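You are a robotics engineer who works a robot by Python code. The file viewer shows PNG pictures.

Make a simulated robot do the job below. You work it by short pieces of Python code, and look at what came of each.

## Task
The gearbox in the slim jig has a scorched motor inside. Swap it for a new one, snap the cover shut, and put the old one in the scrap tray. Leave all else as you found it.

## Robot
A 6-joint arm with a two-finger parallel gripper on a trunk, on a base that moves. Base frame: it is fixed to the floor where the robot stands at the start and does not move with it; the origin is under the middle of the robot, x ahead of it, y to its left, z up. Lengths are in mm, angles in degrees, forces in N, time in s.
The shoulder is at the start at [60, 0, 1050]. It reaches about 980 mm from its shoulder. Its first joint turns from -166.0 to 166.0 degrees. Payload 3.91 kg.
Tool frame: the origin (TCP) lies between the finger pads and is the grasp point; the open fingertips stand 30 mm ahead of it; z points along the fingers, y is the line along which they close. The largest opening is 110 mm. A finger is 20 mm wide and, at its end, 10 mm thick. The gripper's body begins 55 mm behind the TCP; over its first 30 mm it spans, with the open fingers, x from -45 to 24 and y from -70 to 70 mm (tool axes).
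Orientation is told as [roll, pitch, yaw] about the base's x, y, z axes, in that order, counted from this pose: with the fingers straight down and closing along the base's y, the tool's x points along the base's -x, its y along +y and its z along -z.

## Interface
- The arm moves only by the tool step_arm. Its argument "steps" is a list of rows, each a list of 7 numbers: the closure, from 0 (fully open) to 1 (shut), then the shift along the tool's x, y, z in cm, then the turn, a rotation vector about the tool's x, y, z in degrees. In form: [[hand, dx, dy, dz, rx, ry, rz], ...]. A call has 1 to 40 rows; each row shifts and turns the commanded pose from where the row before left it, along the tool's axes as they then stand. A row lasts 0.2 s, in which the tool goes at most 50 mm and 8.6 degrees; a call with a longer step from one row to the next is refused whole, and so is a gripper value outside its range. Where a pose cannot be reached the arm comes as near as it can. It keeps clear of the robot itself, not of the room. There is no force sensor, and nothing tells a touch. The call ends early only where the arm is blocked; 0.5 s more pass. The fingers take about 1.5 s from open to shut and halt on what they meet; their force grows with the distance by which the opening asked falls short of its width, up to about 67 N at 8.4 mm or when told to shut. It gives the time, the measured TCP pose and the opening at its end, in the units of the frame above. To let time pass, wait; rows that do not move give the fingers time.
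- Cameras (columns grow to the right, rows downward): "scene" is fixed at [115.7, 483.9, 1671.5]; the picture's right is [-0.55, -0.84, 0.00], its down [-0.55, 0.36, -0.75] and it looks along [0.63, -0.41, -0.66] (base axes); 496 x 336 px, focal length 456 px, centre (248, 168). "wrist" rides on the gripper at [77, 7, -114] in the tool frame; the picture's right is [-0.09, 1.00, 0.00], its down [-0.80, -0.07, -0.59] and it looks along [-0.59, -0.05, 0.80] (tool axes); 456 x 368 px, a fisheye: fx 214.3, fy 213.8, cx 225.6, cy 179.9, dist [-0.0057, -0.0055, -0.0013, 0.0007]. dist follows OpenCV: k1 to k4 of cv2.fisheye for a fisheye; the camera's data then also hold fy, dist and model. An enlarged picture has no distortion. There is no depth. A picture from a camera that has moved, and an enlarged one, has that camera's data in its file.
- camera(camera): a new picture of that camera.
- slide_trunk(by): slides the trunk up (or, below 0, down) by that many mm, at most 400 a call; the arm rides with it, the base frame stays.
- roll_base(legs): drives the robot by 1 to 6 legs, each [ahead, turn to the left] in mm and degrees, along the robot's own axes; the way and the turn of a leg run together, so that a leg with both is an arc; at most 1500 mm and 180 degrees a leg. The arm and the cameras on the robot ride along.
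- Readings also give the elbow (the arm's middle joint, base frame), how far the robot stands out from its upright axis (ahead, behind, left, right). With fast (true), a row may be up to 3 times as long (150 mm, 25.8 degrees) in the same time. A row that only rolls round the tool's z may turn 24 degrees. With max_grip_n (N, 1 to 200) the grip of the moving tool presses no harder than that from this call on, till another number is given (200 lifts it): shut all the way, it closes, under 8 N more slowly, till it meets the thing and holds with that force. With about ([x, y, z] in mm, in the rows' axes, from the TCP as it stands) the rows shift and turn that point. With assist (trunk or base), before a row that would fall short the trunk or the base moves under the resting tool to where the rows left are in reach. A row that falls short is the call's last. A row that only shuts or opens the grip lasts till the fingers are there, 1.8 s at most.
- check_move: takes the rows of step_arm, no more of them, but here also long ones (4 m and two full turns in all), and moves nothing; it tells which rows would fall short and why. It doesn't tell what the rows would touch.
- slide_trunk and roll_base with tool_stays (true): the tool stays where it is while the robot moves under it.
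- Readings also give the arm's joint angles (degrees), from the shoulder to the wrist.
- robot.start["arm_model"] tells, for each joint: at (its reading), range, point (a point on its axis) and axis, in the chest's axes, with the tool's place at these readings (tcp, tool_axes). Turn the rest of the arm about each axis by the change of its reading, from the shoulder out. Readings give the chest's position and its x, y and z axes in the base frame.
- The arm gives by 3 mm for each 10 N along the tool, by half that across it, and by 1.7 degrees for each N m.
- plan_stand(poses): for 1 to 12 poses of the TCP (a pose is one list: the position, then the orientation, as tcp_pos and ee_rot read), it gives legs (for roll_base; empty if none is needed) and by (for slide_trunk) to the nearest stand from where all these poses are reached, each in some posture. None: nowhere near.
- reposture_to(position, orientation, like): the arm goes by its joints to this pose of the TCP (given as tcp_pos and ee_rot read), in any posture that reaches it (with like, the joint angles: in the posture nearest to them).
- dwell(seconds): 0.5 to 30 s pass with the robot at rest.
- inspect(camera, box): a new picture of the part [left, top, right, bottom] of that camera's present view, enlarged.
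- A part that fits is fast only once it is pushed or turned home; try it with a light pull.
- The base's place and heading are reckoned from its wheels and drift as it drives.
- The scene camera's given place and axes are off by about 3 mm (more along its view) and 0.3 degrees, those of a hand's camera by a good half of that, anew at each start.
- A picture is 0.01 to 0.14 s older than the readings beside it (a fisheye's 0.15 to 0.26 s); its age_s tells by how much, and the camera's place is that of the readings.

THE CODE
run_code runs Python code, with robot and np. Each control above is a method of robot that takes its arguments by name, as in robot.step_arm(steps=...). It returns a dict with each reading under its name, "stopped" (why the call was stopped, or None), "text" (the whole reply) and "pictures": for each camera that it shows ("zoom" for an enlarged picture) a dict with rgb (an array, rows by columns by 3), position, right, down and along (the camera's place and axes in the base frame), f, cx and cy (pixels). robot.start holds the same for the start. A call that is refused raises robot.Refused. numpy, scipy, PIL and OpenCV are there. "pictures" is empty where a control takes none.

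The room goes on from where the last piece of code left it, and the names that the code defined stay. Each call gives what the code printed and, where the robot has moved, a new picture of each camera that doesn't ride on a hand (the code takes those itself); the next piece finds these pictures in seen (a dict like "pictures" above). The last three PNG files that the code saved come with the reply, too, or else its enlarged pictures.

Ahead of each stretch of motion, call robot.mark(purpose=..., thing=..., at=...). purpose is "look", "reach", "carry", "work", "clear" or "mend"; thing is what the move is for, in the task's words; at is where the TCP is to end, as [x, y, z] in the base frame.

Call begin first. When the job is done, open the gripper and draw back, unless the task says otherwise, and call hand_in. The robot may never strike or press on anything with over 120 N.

Request:
begin()

```text
The code runs in /workdir/runs/start0.
time: 0.0
tcp_pos: [439.3, -221.5, 985.7]
ee_rot: [0.1, 0.0, 0.0]
gripper_width: 110.2
joint angles: [30.3, 16.3, 0.0, 118.2, 0.0, 45.5, -30.3]
elbow: [186.8, -75.7, 1424.5]
trunk travel left (down, up): [-475.0, 135.0]
robot x, y, heading: [4.3, 2.3, -0.2]
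stands out: [498.0, 260.0, 268.0, 291.0]
chest position: [0.6, -0.1, 1051.2]
chest axes: [[1.0, 0.0, -0.0001], [0.0, 1.0, 0.0], [0.0001, 0.0, 1.0]]
at 0 s; pictures: scene
```

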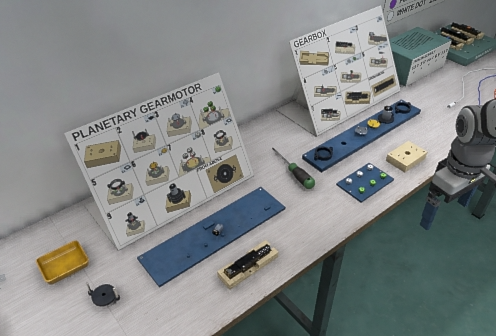

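```python
print(robot.start.keys())
for k,v in robot.start.items():
    if k!='pictures': print(k,':',v)
print({k:{a:b for a,b in v.items() if a!='rgb'} for k,v in robot.start['pictures'].items()})
from PIL import Image
def save(p,name,scale=1):
    im=Image.fromarray(p['rgb'])
    if scale!=1: im=im.resize((int(im.width*scale),int(im.height*scale)),Image.LANCZOS)
    im.save(name)
r=robot.inspect(camera='scene',box=[205,225,290,300]); save(r['pictures']['zoom'],'a.png'); z1=r['pictures']['zoom']
r=robot.inspect(camera='scene',box=[280,0,410,140]); save(r['pictures']['zoom'],'b.png')
r=robot.inspect(camera='scene',box=[130,180,295,295]); save(r['pictures']['zoom'],'c.png')
print(r['text'])
```

```text
dict_keys(['stopped', 'text', 'time', 'tcp_pos', 'ee_rot', 'gripper_width', 'joint angles', 'elbow', 'trunk travel left (down, up)', 'robot x, y, heading', 'stands out', 'chest position', 'chest axes', 'pictures', 'arm_model'])
stopped : None
text : time: 0.0
tcp_pos: [439.3, -221.5, 985.7]
ee_rot: [0.1, 0.0, 0.0]
gripper_width: 110.2
joint angles: [30.3, 16.3, 0.0, 118.2, 0.0, 45.5, -30.3]
elbow: [186.8, -75.7, 1424.5]
trunk travel left (down, up): [-475.0, 135.0]
robot x, y, heading: [4.3, 2.3, -0.2]
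stands out: [498.0, 260.0, 268.0, 291.0]
chest position: [0.6, -0.1, 1051.2]
chest axes: [[1.0, 0.0, -0.0001], [0.0, 1.0, 0.0], [0.0001, 0.0, 1.0]]
time : 0.0
tcp_pos : [439.3, -221.5, 985.7]
ee_rot : [0.1, 0.0, 0.0]
gripper_width : 110.2
joint angles : [30.3, 16.3, 0.0, 118.2, 0.0, 45.5, -30.3]
elbow : [186.8, -75.7, 1424.5]
trunk travel left (down, up) : [-475.0, 135.0]
robot x, y, heading : [4.3, 2.3, -0.2]
stands out : [498.0, 260.0, 268.0, 291.0]
chest position : [0.6, -0.1, 1051.2]
chest axes : [[1.0, 0.0, -0.0001], [0.0, 1.0, 0.0], [0.0001, 0.0, 1.0]]
arm_model : {'at': [30.29, 16.34, 0.0, 118.17, 0.0, 45.49, -30.29], 'range': [[-164.0, 164.0], [-84.0, 118.0], [0.0, 0.0], [2.0, 147.0], [-164.0, 164.0], [-115.0, 115.0], [-172.0, 172.0]], 'point': [[59.9, 0.0, -159.8], [59.9, 0.0, 0.2], [89.0, -17.0, 115.3], [188.4, -75.1, 373.4], [284.2, -131.0, 317.3], [439.1, -221.5, 141.0], [439.1, -221.5, 71.0]], 'axis': [[0.0001, 0.0, -1.0], [0.5044, 0.8635, 0.0], [0.0, 0.0, 0.0], [0.5044, 0.8635, 0.0], [0.6158, -0.3597, -0.701], [0.5044, 0.8635, 0.0], [0.0, 0.0001, -1.0]], 'slides': [False, False, False, False, False, False, False], 'tcp': [439.1, -221.5, -64.0], 'tool_axes': [[-1.0, 0.0, 0.0], [0.0, 1.0, 0.0001], [0.0, 0.0001, -1.0]]}
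{'scene': {'position': array([ 115.7,  483.9, 1671.5]), 'right': array([-0.5486, -0.8361,  0.    ]), 'down': array([-0.5544,  0.3638, -0.7485]), 'along': array([ 0.6258, -0.4106, -0.6631]), 'f': 455.6, 'cx': 248.0, 'cy': 168.0, 'age_s': 0.085}, 'wrist': {'position': array([ 362.5, -214.9, 1102.1]), 'right': array([ 0.0875,  0.9961, -0.    ]), 'down': array([ 0.8004, -0.0703,  0.5954]), 'along': array([ 0.5931, -0.0521, -0.8034]), 'f': 214.3, 'cx': 225.6, 'cy': 179.9, 'fy': 213.8, 'dist': array([-0.0057, -0.0055, -0.0013,  0.0007]), 'model': 'fisheye', 'age_s': 0.186}}
2.92 times; it has an f, cx and cy of its own
at 0 s; pictures: a.png, b.png, c.png
```

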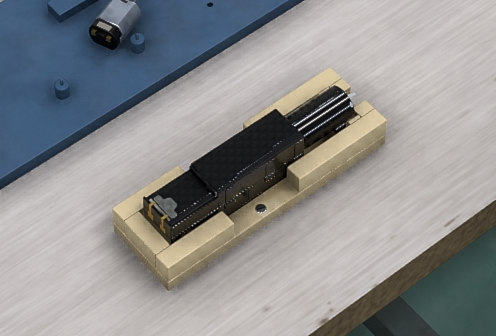

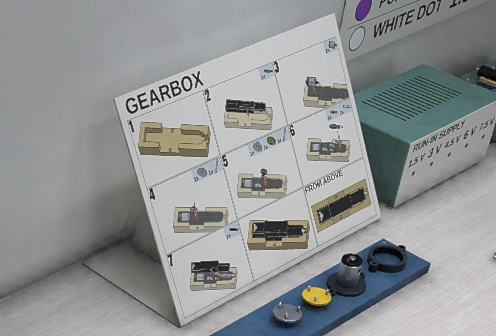

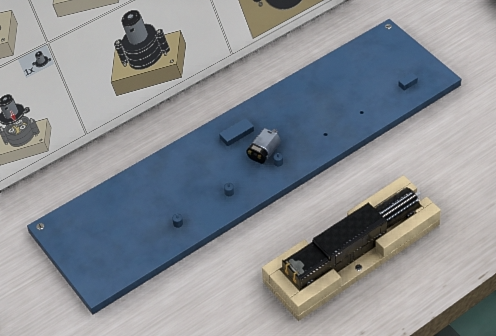

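```python
def zoom(cam,box,name,scale=2):
    r=robot.inspect(camera=cam,box=box); p=r['pictures']['zoom']; save(p,name,scale); return p
zoom('scene',[325,10,400,65],'a.png')
zoom('scene',[300,50,385,130],'b.png')
r=robot.camera(camera='wrist'); w0=r['pictures']['wrist']; save(w0,'c.png',2)
```

```text
at 0 s; pictures: a.png, b.png, c.png
```

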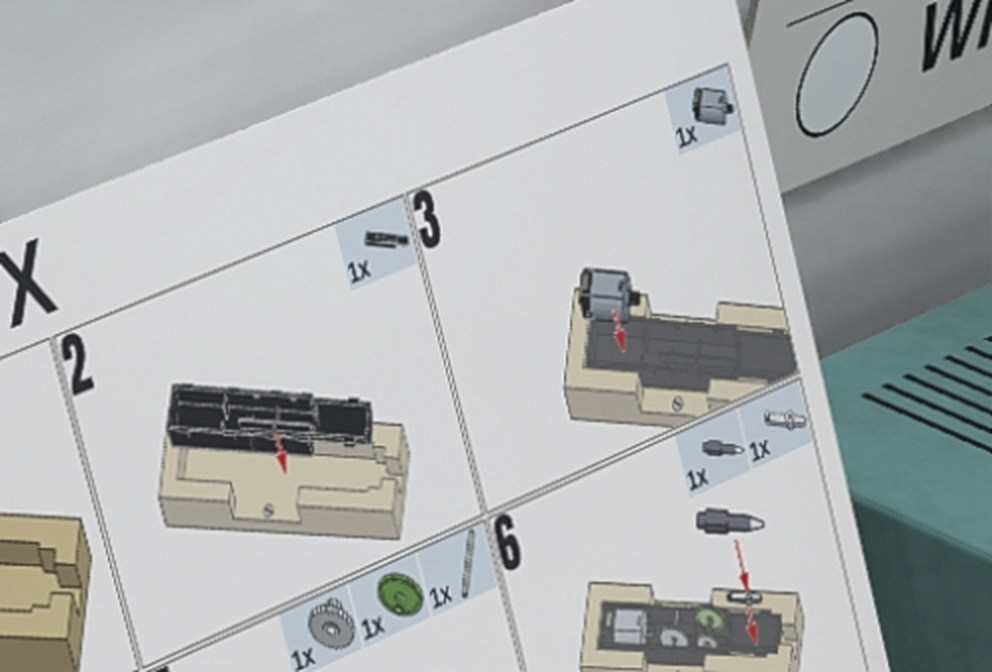

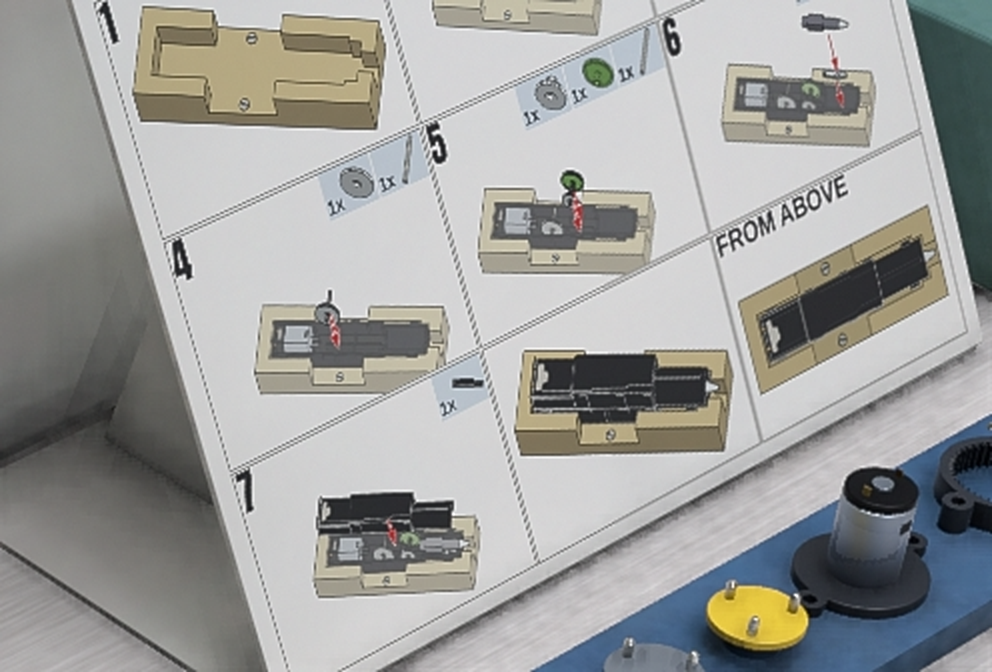

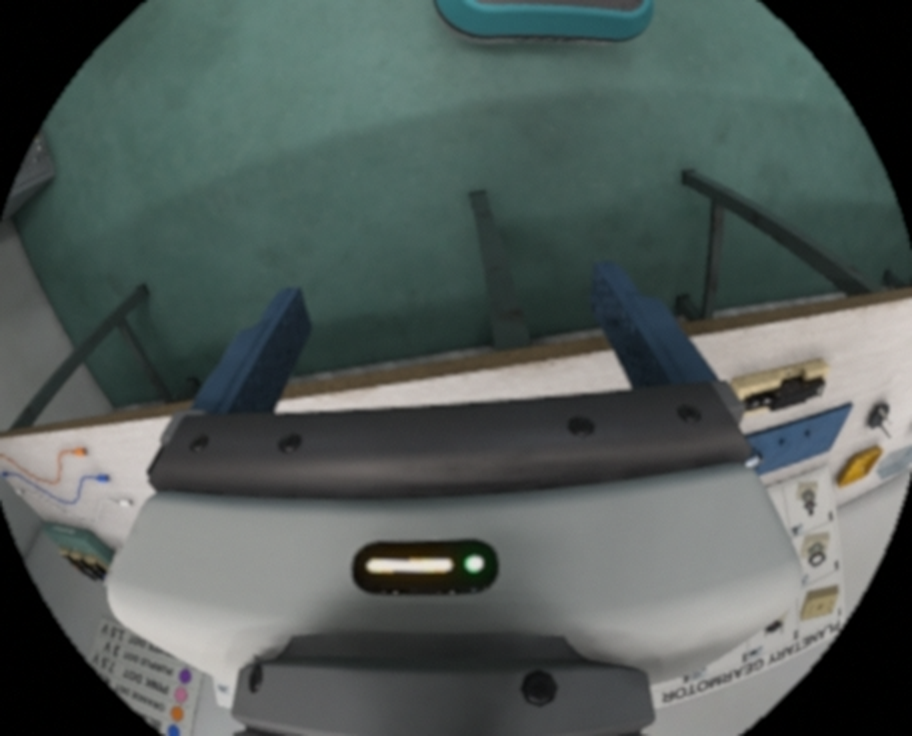

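```python
zg=zoom('scene',[215,237,285,293],'a.png')
zm=zoom('scene',[195,207,255,247],'b.png')
zt=zoom('scene',[20,225,145,315],'c.png')
print({a:b for a,b in zg.items() if a!='rgb'}, zg['rgb'].shape)
```

```text
{'position': array([ 115.7,  483.9, 1671.5]), 'right': array([-0.5486, -0.8361,  0.    ]), 'down': array([-0.5544,  0.3638, -0.7485]), 'along': array([ 0.6258, -0.4106, -0.6631]), 'f': 2733.6, 'cx': 236.0, 'cy': -414.0, 'age_s': 0.085} (336, 496, 3)
at 0 s; pictures: a.png, b.png, c.png
```

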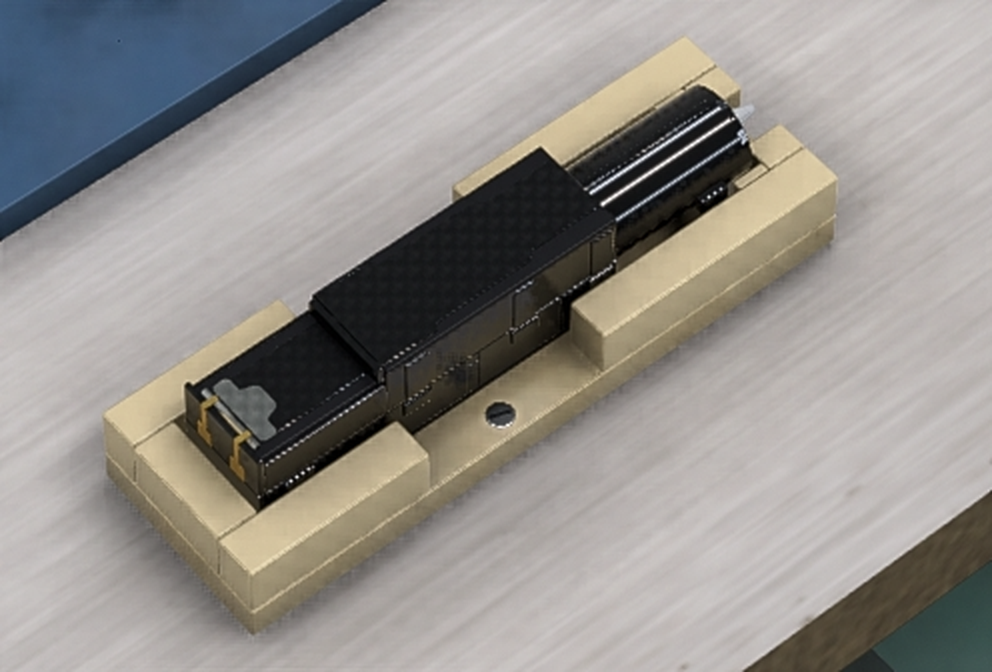

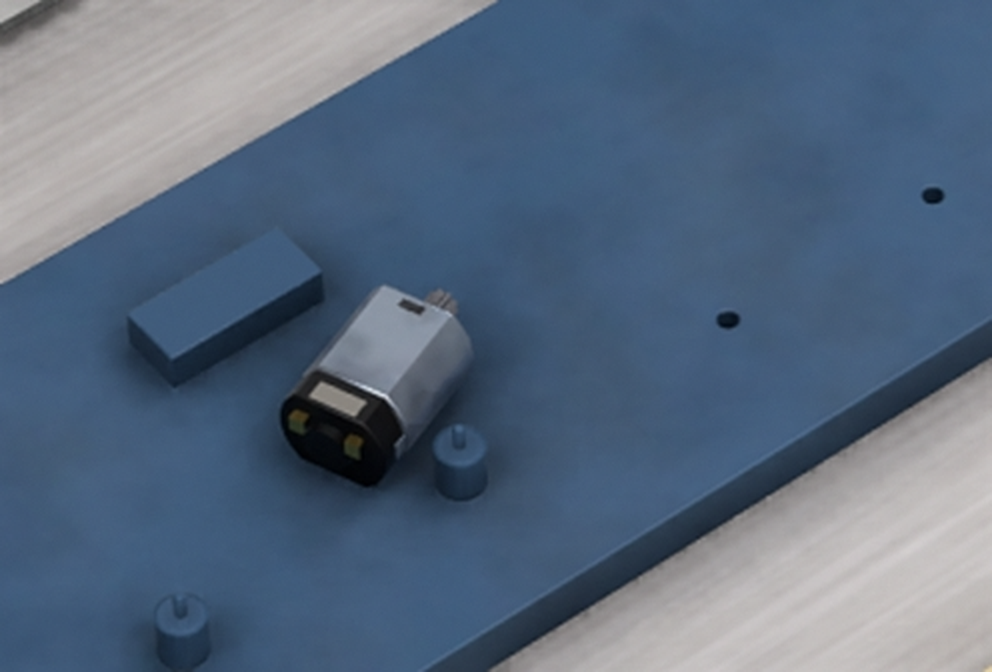

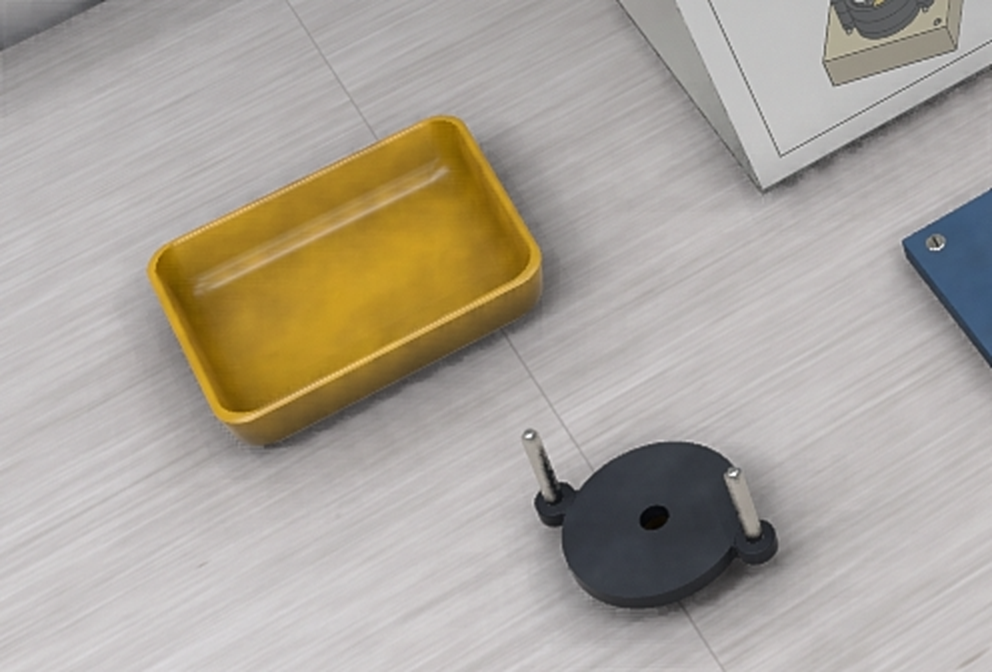

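```python
zoom('scene',[380,0,496,120],'a.png')
zoom('scene',[270,90,450,215],'b.png')
zw=zoom('wrist',[350,150,456,260],'c.png')
print({a:b for a,b in zw.items() if a!='rgb'}, zw['rgb'].shape)
```

```text
{'position': array([ 362.5, -214.9, 1102.1]), 'right': array([ 0.0875,  0.9961, -0.    ]), 'down': array([ 0.8004, -0.0703,  0.5954]), 'along': array([ 0.5931, -0.0521, -0.8034]), 'f': 190.1, 'cx': 48.2, 'cy': 48.2, 'age_s': 0.186} (456, 456, 3)
at 0 s; pictures: a.png, b.png, c.png
```

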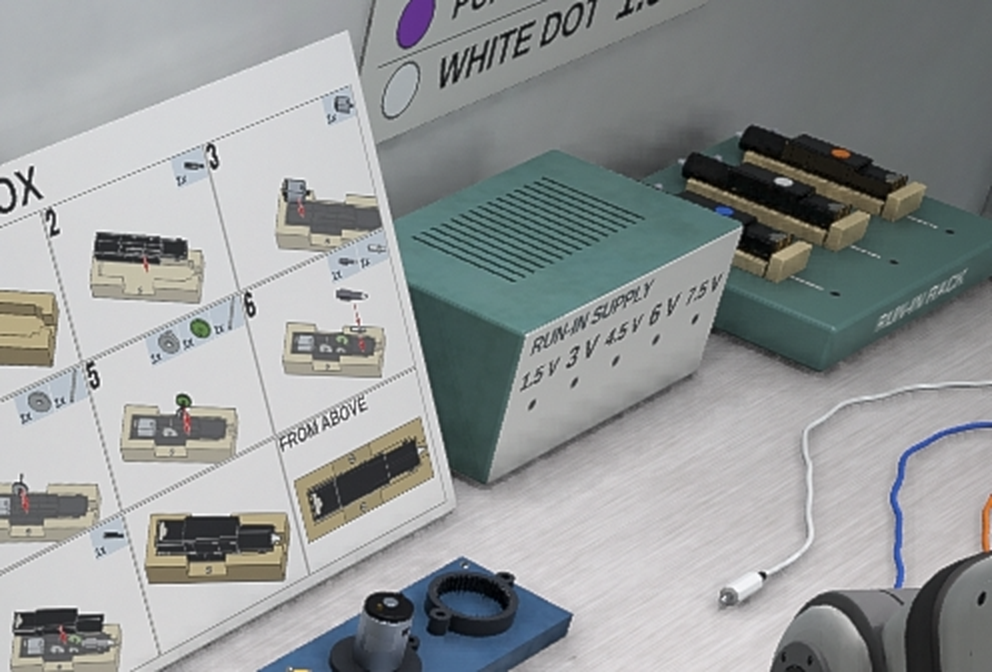

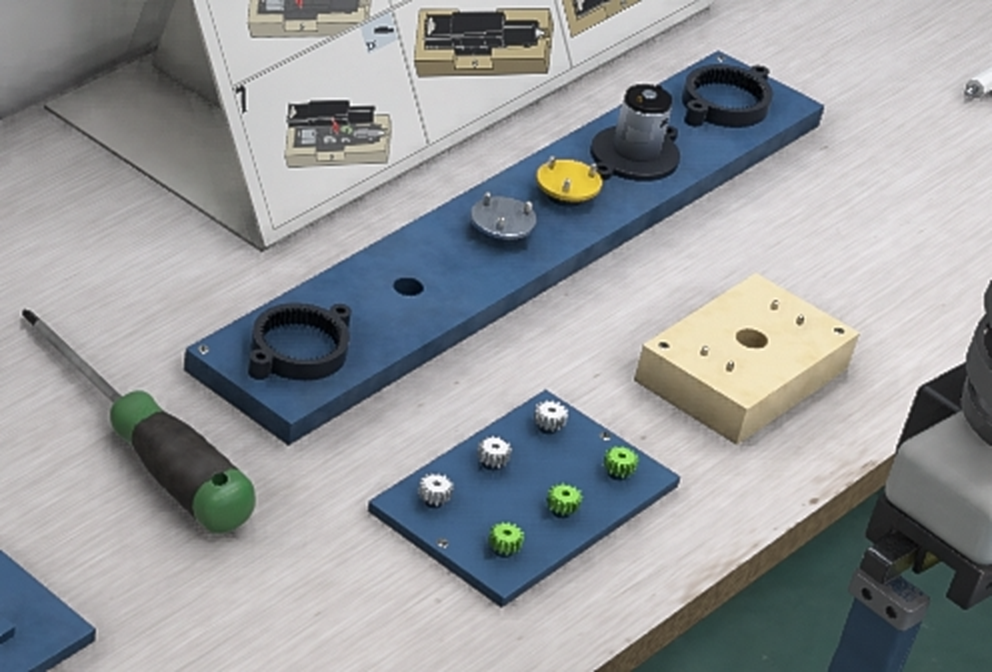

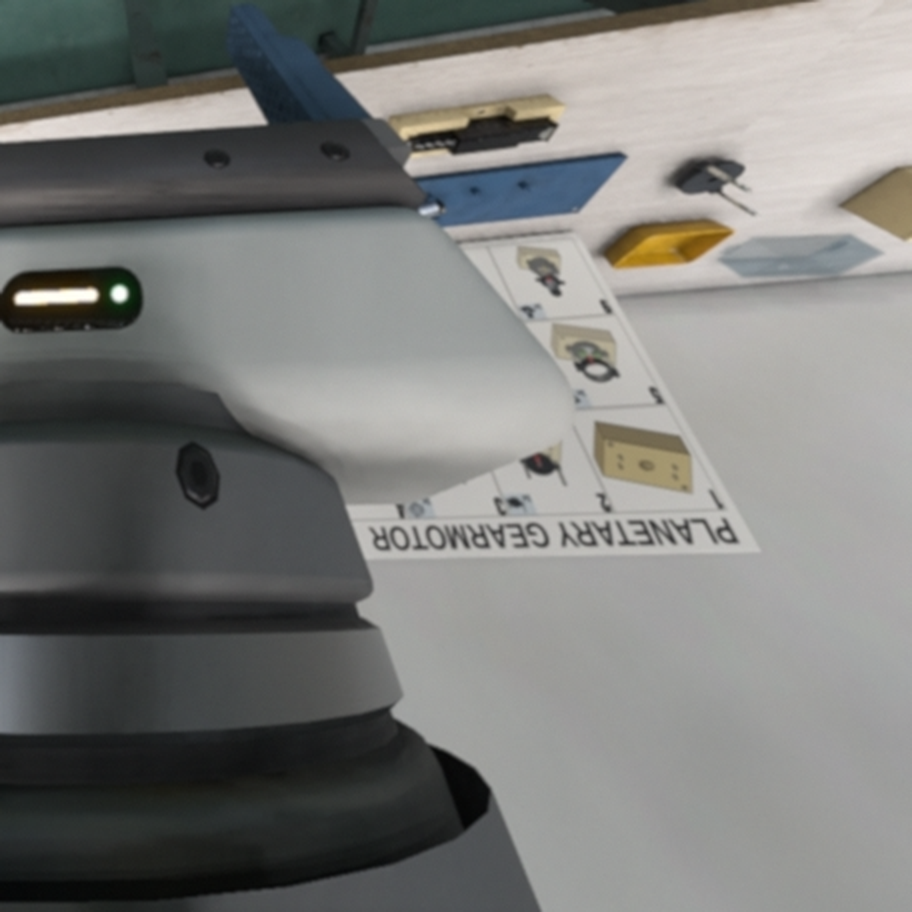

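```python
zw2=zoom('wrist',[405,190,456,255],'a.png')
zs=zoom('scene',[0,240,90,336],'b.png')
zw3=zoom('wrist',[360,170,425,220],'c.png')
print({a:b for a,b in zw2.items() if a!='rgb'}, zw2['rgb'].shape)
print({a:b for a,b in zw3.items() if a!='rgb'}, zw3['rgb'].shape)
```

```text
{'position': array([ 362.5, -214.9, 1102.1]), 'right': array([ 0.0875,  0.9961, -0.    ]), 'down': array([ 0.8004, -0.0703,  0.5954]), 'along': array([ 0.5931, -0.0521, -0.8034]), 'f': 219.1, 'cx': -14.1, 'cy': -14.1, 'age_s': 0.186} (456, 456, 3)
{'position': array([ 362.5, -214.9, 1102.1]), 'right': array([ 0.0875,  0.9961, -0.    ]), 'down': array([ 0.8004, -0.0703,  0.5954]), 'along': array([ 0.5931, -0.0521, -0.8034]), 'f': 680.7, 'cx': -496.0, 'cy': 155.2, 'age_s': 0.186} (456, 456, 3)
at 0 s; pictures: a.png, b.png, c.png
```

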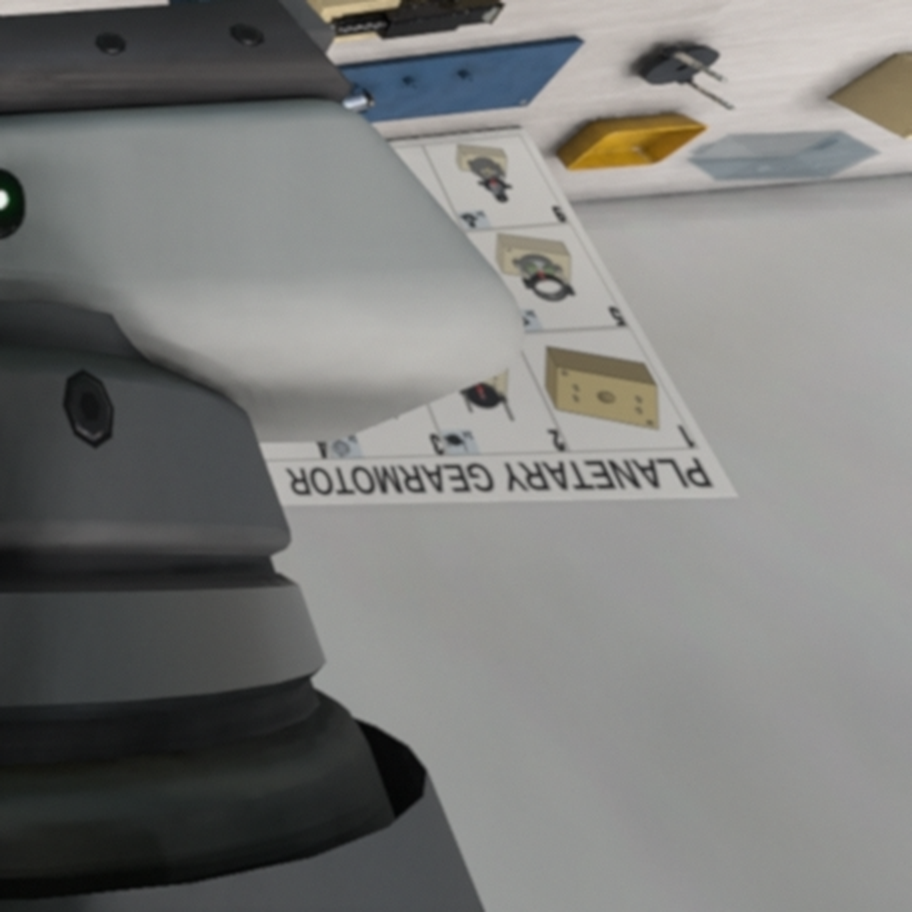

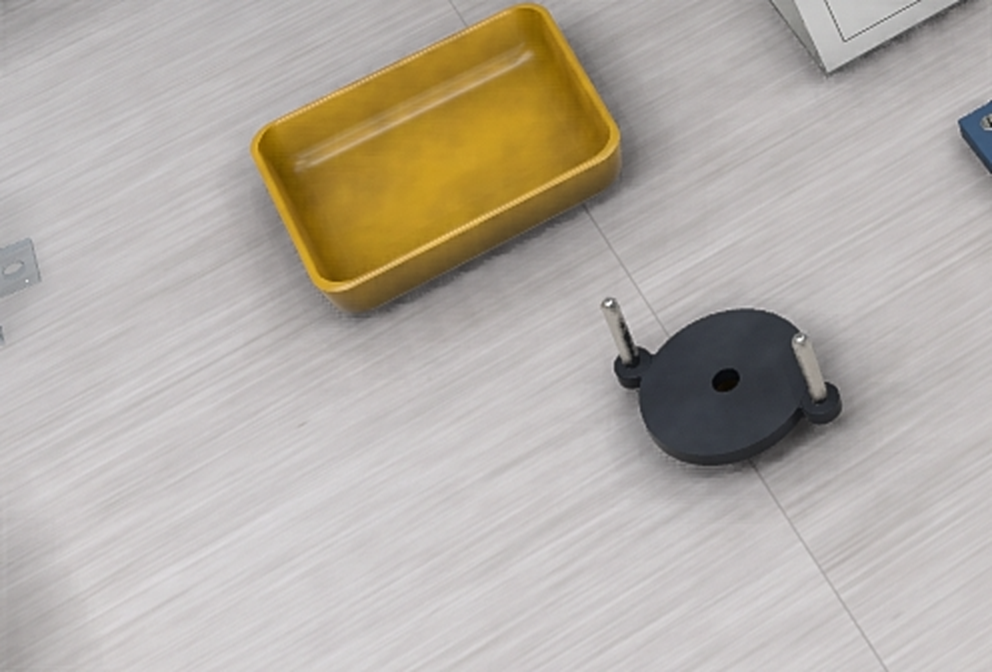

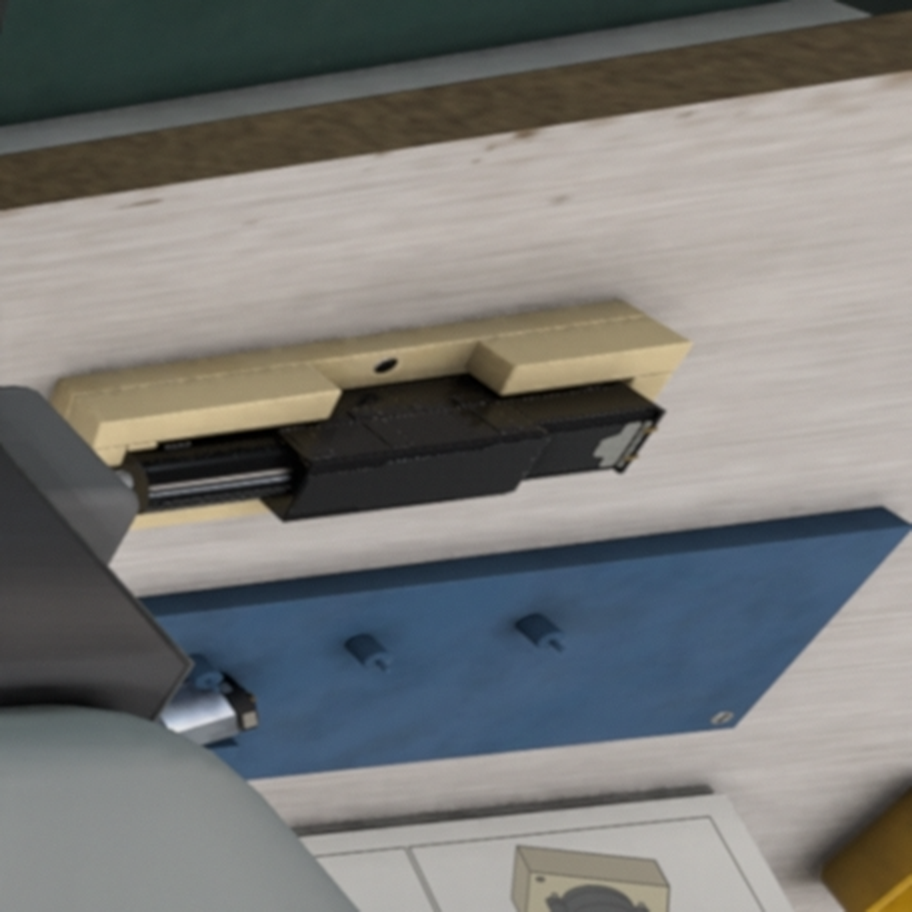

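```python
import cv2
from scipy.spatial.transform import Rotation as Rot
np.set_printoptions(precision=2,suppress=True)
def ray(p,u,v,s=2):
    u/=s; v/=s
    if p.get('model')=='fisheye':
        K=np.array([[p['f'],0,p['cx']],[0,p['fy'],p['cy']],[0,0,1]])
        x,y=cv2.fisheye.undistortPoints(np.array([[[u,v]]],float),K,np.array(p['dist']))[0,0]
    else:
        x=(u-p['cx'])/p['f']; y=(v-p['cy'])/p['f']
    d=p['along']+x*p['right']+y*p['down']
    return np.array(p['position'],float), d/np.linalg.norm(d)
def tri(*rays):
    A=np.zeros((3,3)); b=np.zeros(3)
    for o,d in rays:
        M=np.eye(3)-np.outer(d,d); A+=M; b+=M@o
    x=np.linalg.solve(A,b)
    return x,[round(float(np.linalg.norm(np.cross(x-o,d))),2) for o,d in rays]
def onz(p,u,v,z,s=2):
    o,d=ray(p,u,v,s); return o+d*(z-o[2])/d[2]
def proj(p,X,s=2):
    q=np.array(X,float)-p['position']; c=np.array([q@p['right'],q@p['down'],q@p['along']])
    if p.get('model')=='fisheye':
        K=np.array([[p['f'],0,p['cx']],[0,p['fy'],p['cy']],[0,0,1]])
        return cv2.fisheye.distortPoints(np.array([[c[:2]/c[2]]]),K,np.array(p['dist']))[0,0]*s
    return np.array([p['cx']+p['f']*c[0]/c[2],p['cy']+p['f']*c[1]/c[2]])*s
for n,a,b in [('screw',(500,414),(386,366)),('nl top',(250,572),(690,343)),('nl bot',(254,634),(619,299)),('nr top',(837,177),(97,424)),('nr bot',(833,240),(60,378)),('gap L top',(429,457),(504,392)),('gap R top',(602,335),(340,391)),('cov far R',(541,148),(286,520)),('cov far L',(312,297),(517,490)),('cov near R',(613,220),(312,461)),('cov near L',(382,362),(547,431))]:
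    print(n,*tri(ray(zg,*a),ray(zw3,*b)))
```

```text
screw [628.99 140.84 811.32] [0.1, 0.1]
nl top [618.15 202.38 822.41] [0.26, 0.26]
nl bot [617.98 202.27 802.99] [0.15, 0.15]
nr top [633.31  59.68 821.81] [0.46, 0.46]
nr bot [632.21  60.43 803.62] [0.36, 0.36]
gap L top [625.44 160.37 823.03] [3.76, 3.76]
gap R top [626.67 119.32 822.5 ] [0.09, 0.09]
cov far R [660.54 110.6  836.49] [0.04, 0.04]
cov far L [653.9  166.34 837.31] [0.52, 0.52]
cov near R [639.32 108.34 835.56] [0.14, 0.14]
cov near L [633.91 163.36 836.71] [1.22, 1.22]
at 0 s; pictures: none, as the robot has not moved
```

```python
def enh(p,name,box=None,scale=2,g=0.5):
    a=p['rgb'].astype(float)/255
    a=(a**g*255).astype(np.uint8)
    im=Image.fromarray(a)
    if box is not None: im=im.crop([b//2 for b in box])
    im=im.resize((int(im.width*scale),int(im.height*scale)),Image.BICUBIC); im.save(name)
def multi(cam,box,n=6):
    ps=[robot.inspect(camera=cam,box=box)['pictures']['zoom'] for i in range(n)]
    p=dict(ps[0]); p['rgb']=np.mean([q['rgb'].astype(float) for q in ps],0).astype(np.uint8); return p
enh(zg,'a.png',[160,60,800,540],4)
enh(zw3,'b.png',[80,300,720,560],4)
zp=zoom('scene',[308,85,375,128],'c.png'); enh(zp,'c.png',None,2.5,0.6)
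```

```text
at 0 s; pictures: a.png, b.png, c.png
```

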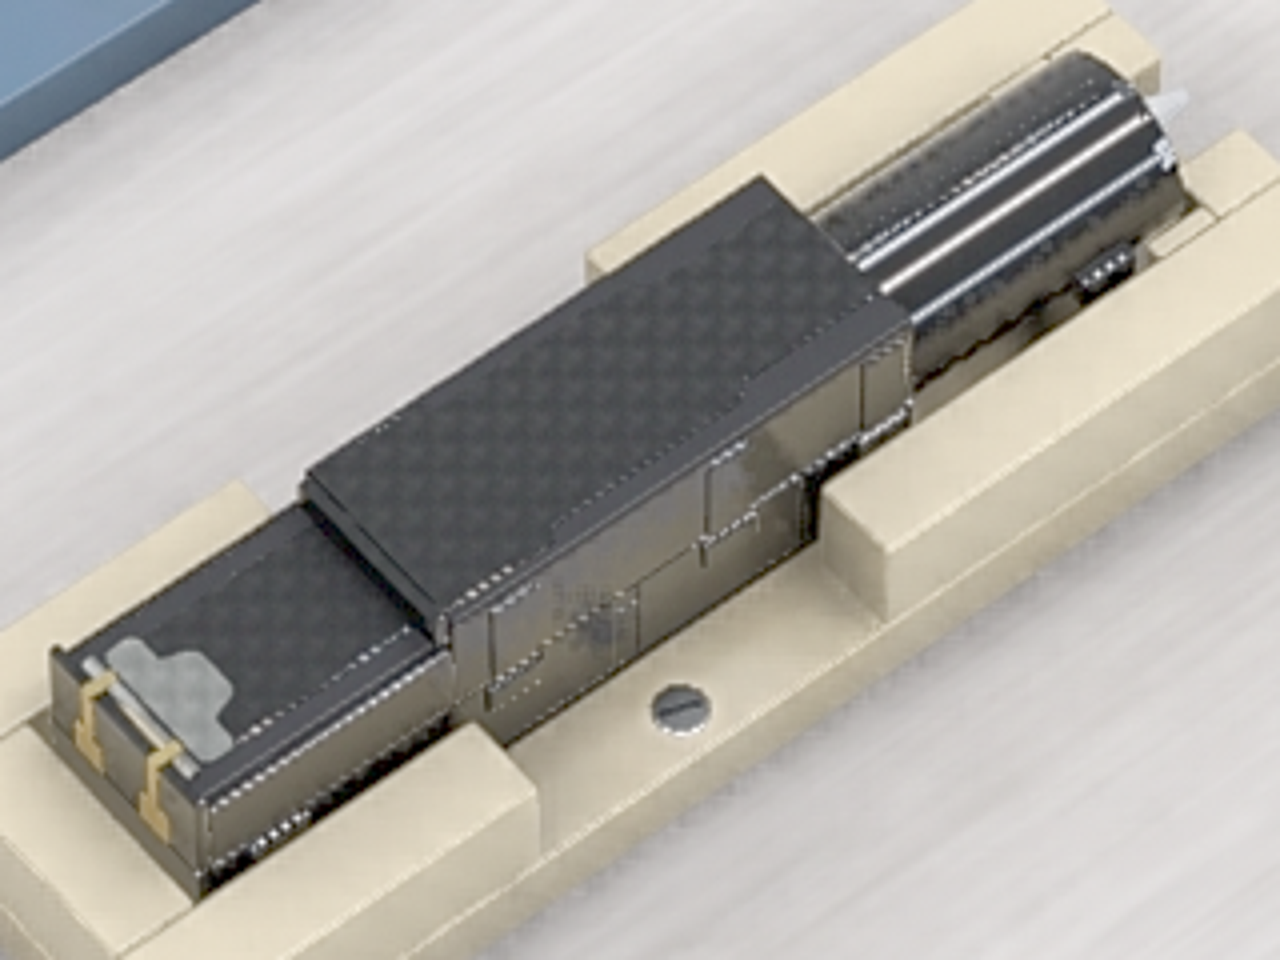

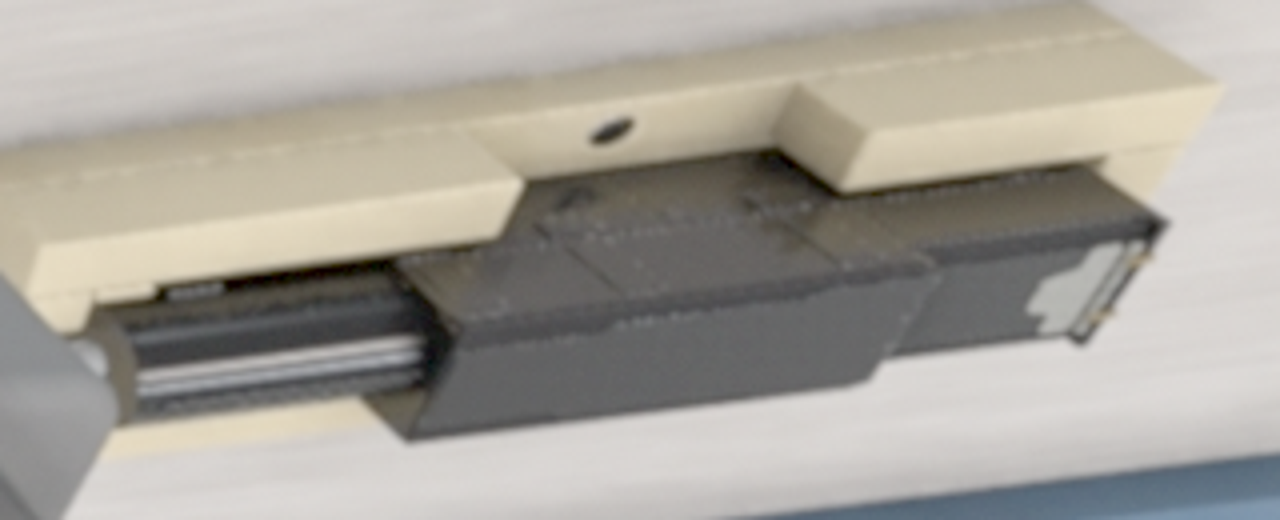

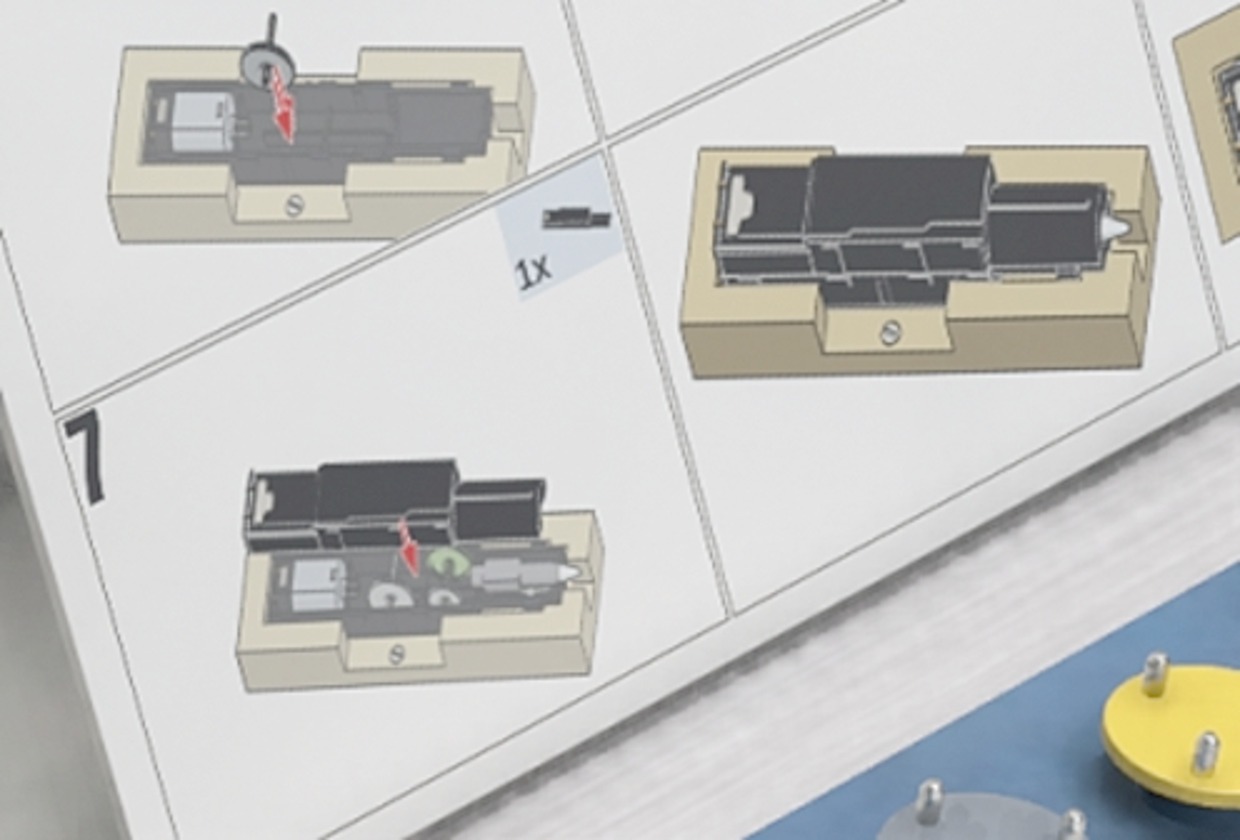

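```python
zc=robot.inspect(camera='scene',box=[130,180,295,295])['pictures']['zoom']
print('board nl top',tri(ray(zc,95,307,1),ray(zw3,908,526)))
print('board screw',tri(ray(zc,40,227,1),ray(zw3,722,718)))
print('peg1 tip',tri(ray(zc,177,213,1),ray(zw3,561,648)))
print('peg2 tip',tri(ray(zc,228,182,1),ray(zw3,387,669)))
for n,uv,z in [('tray a',(150,268),828),('tray b',(452,113),828),('tray c',(545,265),828),('tray d',(228,425),828),('disc',(654,516),810)]:
    print(n,onz(zt,*uv,z))
zb=811
for n,uv,z in [('m top FL',(385,286),zb+16),('m top FR',(446,310),zb+16),('m top RL',(312,372),zb+16),('m top RR',(378,398),zb+16),('peg',(460,445),zb+9),('pegbase',(461,483),zb),('blk',(128,318),zb+6),('blk',(277,228),zb+6),('blk',(322,271),zb+6),('blk',(173,360),zb+6)]:
    print(n,onz(zm,*uv,z))
for n,uv,z in [('board',(27,228),zb),('board',(388,19),zb),('board',(461,80),zb),('board',(95,307),zb)]:
    print(n,onz(zc,*uv,z,1))
s0=robot.start['pictures']['scene']
for n,uv,z in [('posterL',(118,250),803),('posterR',(252,174),803),('edge',(210,336),803),('edge',(425,180),803)]:
    print(n,onz(s0,*uv,z,1))
```

```text
board nl top (array([706.93, 327.47, 812.41]), [0.31, 0.31])
board screw (array([799.34, 332.17, 812.53]), [0.04, 0.04])
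peg1 tip (array([742.14, 238.25, 824.03]), [1.04, 1.04])
peg2 tip (array([747.53, 189.05, 824.13]), [0.81, 0.81])
tray a [909.71 538.04 828.  ]
tray b [919.06 442.41 828.  ]
tray c [844.94 437.28 828.  ]
tray d [839.59 533.48 828.  ]
disc [755.34 439.36 810.  ]
m top FL [779.47 135.63 827.  ]
m top FR [770.45 130.47 827.  ]
m top RL [770.92 153.08 827.  ]
m top RR [761.3  147.51 827.  ]
peg [752.29 139.23 820.  ]
pegbase [752.7 139.2 811. ]
blk [802.95 166.87 817.  ]
blk [806.33 139.27 817.  ]
blk [795.11 137.92 817.  ]
blk [792.05 165.28 817.  ]
board [805.38 340.94 811.  ]
board [845.65 -35.5  811.  ]
board [745.64 -45.53 811.  ]
board [708.28 327.12 811.  ]
posterL [858.73 367.91 803.  ]
posterR [907.7 -49.3 803. ]
edge [547.7  292.73 803.  ]
edge [ 622.02 -439.33  803.  ]
at 0 s; pictures: 018_zoom.png
```

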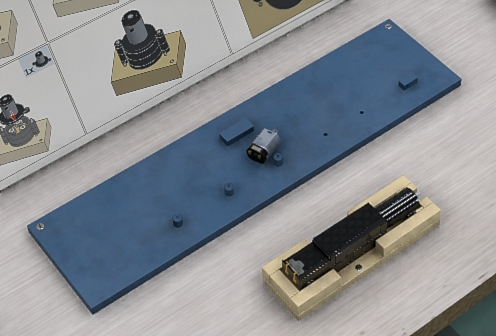

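```python
print('leg foot',onz(w0,478,195,0), 'leg top',onz(w0,510,345,770))
print('legs',onz(w0,688,175,0),onz(w0,143,290,0))
for z in (100,200,300): print(z,onz(w0,545,40,z),onz(w0,440,10,z),onz(w0,652,10,z))
print(onz(s0,316,336,0,1),onz(s0,337,255,770,1), onz(s0,275,297,0,1))
print(tri(ray(s0,337,255,1),ray(w0,510,345)))
r=robot.plan_stand(poses=[[647,138,857,0,0,96],[647,138,960,0,0,96],[770,141,845,0,0,116],[878,488,850,0,0,96],[878,488,920,0,0,96]])
print(r['text'])
save(robot.inspect(camera='wrist',box=[180,0,360,100])['pictures']['zoom'],'a.png',2)
```

```text
leg foot [ 650.62 -170.4     0.  ] leg top [ 595.13 -179.46  770.  ]
legs [592.29 429.03   0.  ] [  783.42 -1320.19     0.  ]
100 [254.39  -0.32 100.  ] [ 172.57 -222.21  100.  ] [151.53 262.98 100.  ]
200 [265.18 -21.73 200.  ] [ 191.52 -221.48  200.  ] [172.58 215.3  200.  ]
300 [275.97 -43.14 300.  ] [ 210.47 -220.75  300.  ] [193.64 167.61 300.  ]
[ 719.95 -230.26    0.  ] [577.36 -80.31 770.  ] [ 949.15 -198.32    0.  ]
(array([ 657.22, -164.17,  651.44]), [17.55, 17.55])
legs: [[0.0, 53.1], [375.0, 0.0], [0.0, -53.1]]
by: 0.0
at 0 s; pictures: scene, a.png
```

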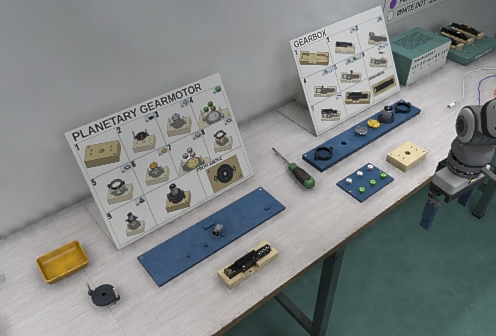

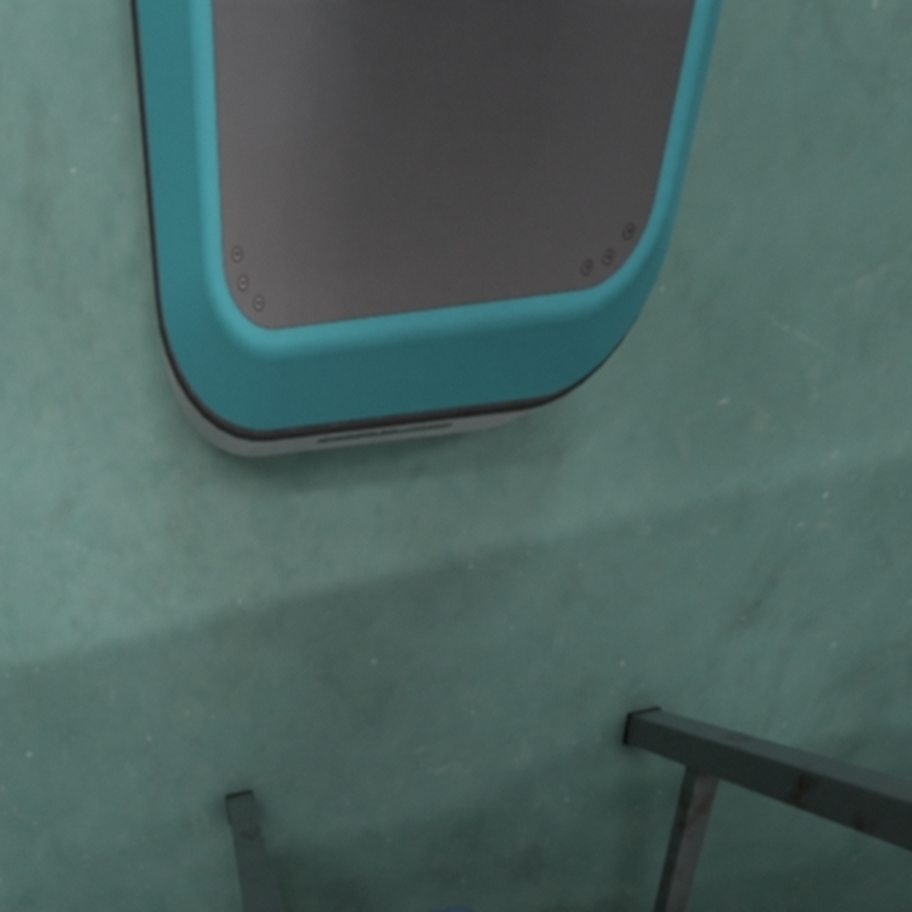

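```python
R0=np.diag([-1.,1,-1])
def RM(rpy): return Rot.from_euler('xyz',rpy,degrees=True).as_matrix()@R0
def rpy(R): return Rot.from_matrix(R@R0.T).as_euler('xyz',degrees=True)
S={}
def upd(r):
    S['p']=np.array(r['tcp_pos'],float); S['R']=RM(r['ee_rot']); S['w']=r['gripper_width']; S['r']=r
    print('t',r['time'],'tcp',r['tcp_pos'],'rot',r['ee_rot'],'w',r['gripper_width'],'stopped',r['stopped'])
    return r
robot.mark(purpose='reach',thing='gearbox cover',at=[710,105,986])
r=upd(robot.roll_base(legs=[[230,32]]))
print(r['text'])
w1=robot.camera(camera='wrist')['pictures']['wrist']; save(w1,'a.png',2)
```

```text
t 2.5 tcp [715.2, 87.7, 984.9] rot [0.0, -0.1, 31.8] w 110.2 stopped None
time: 2.5
tcp_pos: [715.2, 87.7, 984.9]
ee_rot: [0.0, -0.1, 31.8]
gripper_width: 110.2
joint angles: [30.2, 16.3, 0.0, 118.2, 0.0, 45.5, -30.2]
elbow: [422.8, 78.7, 1422.1]
trunk travel left (down, up): [-475.0, 135.0]
robot x, y, heading: [224.9, 39.8, 31.6]
stands out: [498.0, 260.0, 268.0, 291.0]
chest position: [225.3, 43.9, 1049.0]
chest axes: [[0.8501, 0.5267, 0.0001], [-0.5267, 0.8501, -0.0001], [-0.0001, 0.0, 1.0]]
at 3 s; pictures: scene, a.png
```

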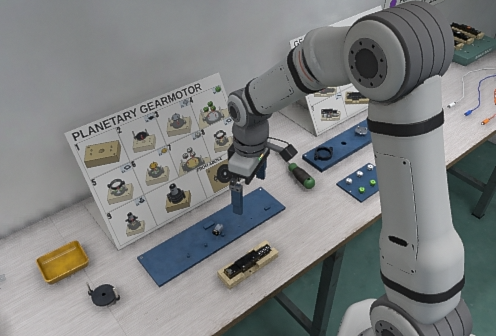

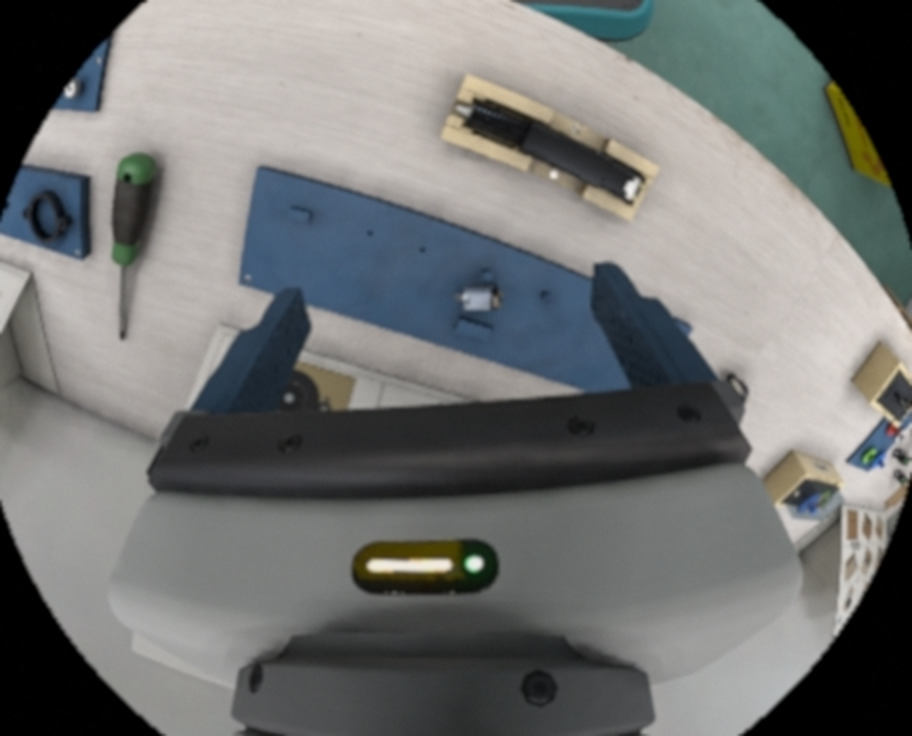

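```python
g1=zoom('wrist',[215,25,335,120],'a.png'); enh(g1,'a.png',None,2.5,0.6)
m1=zoom('wrist',[212,122,268,178],'b.png')
zoom('wrist',[350,160,456,290],'c.png')
print({a:b for a,b in g1.items() if a!='rgb'}, g1['rgb'].shape)
print({a:b for a,b in m1.items() if a!='rgb'}, m1['rgb'].shape)
```

```text
{'position': array([ 645.4,   53. , 1100.2]), 'right': array([-0.45,  0.89,  0.  ]), 'down': array([0.72, 0.36, 0.59]), 'along': array([ 0.53,  0.27, -0.8 ]), 'f': 586.4, 'cx': 35.6, 'cy': 610.6, 'age_s': 0.175} (456, 456, 3)
{'position': array([ 645.4,   53. , 1100.2]), 'right': array([-0.45,  0.89,  0.  ]), 'down': array([0.72, 0.36, 0.59]), 'along': array([ 0.53,  0.27, -0.8 ]), 'f': 1670.4, 'cx': 110.5, 'cy': 470.2, 'age_s': 0.175} (456, 456, 3)
at 3 s; pictures: a.png, b.png, c.png
```

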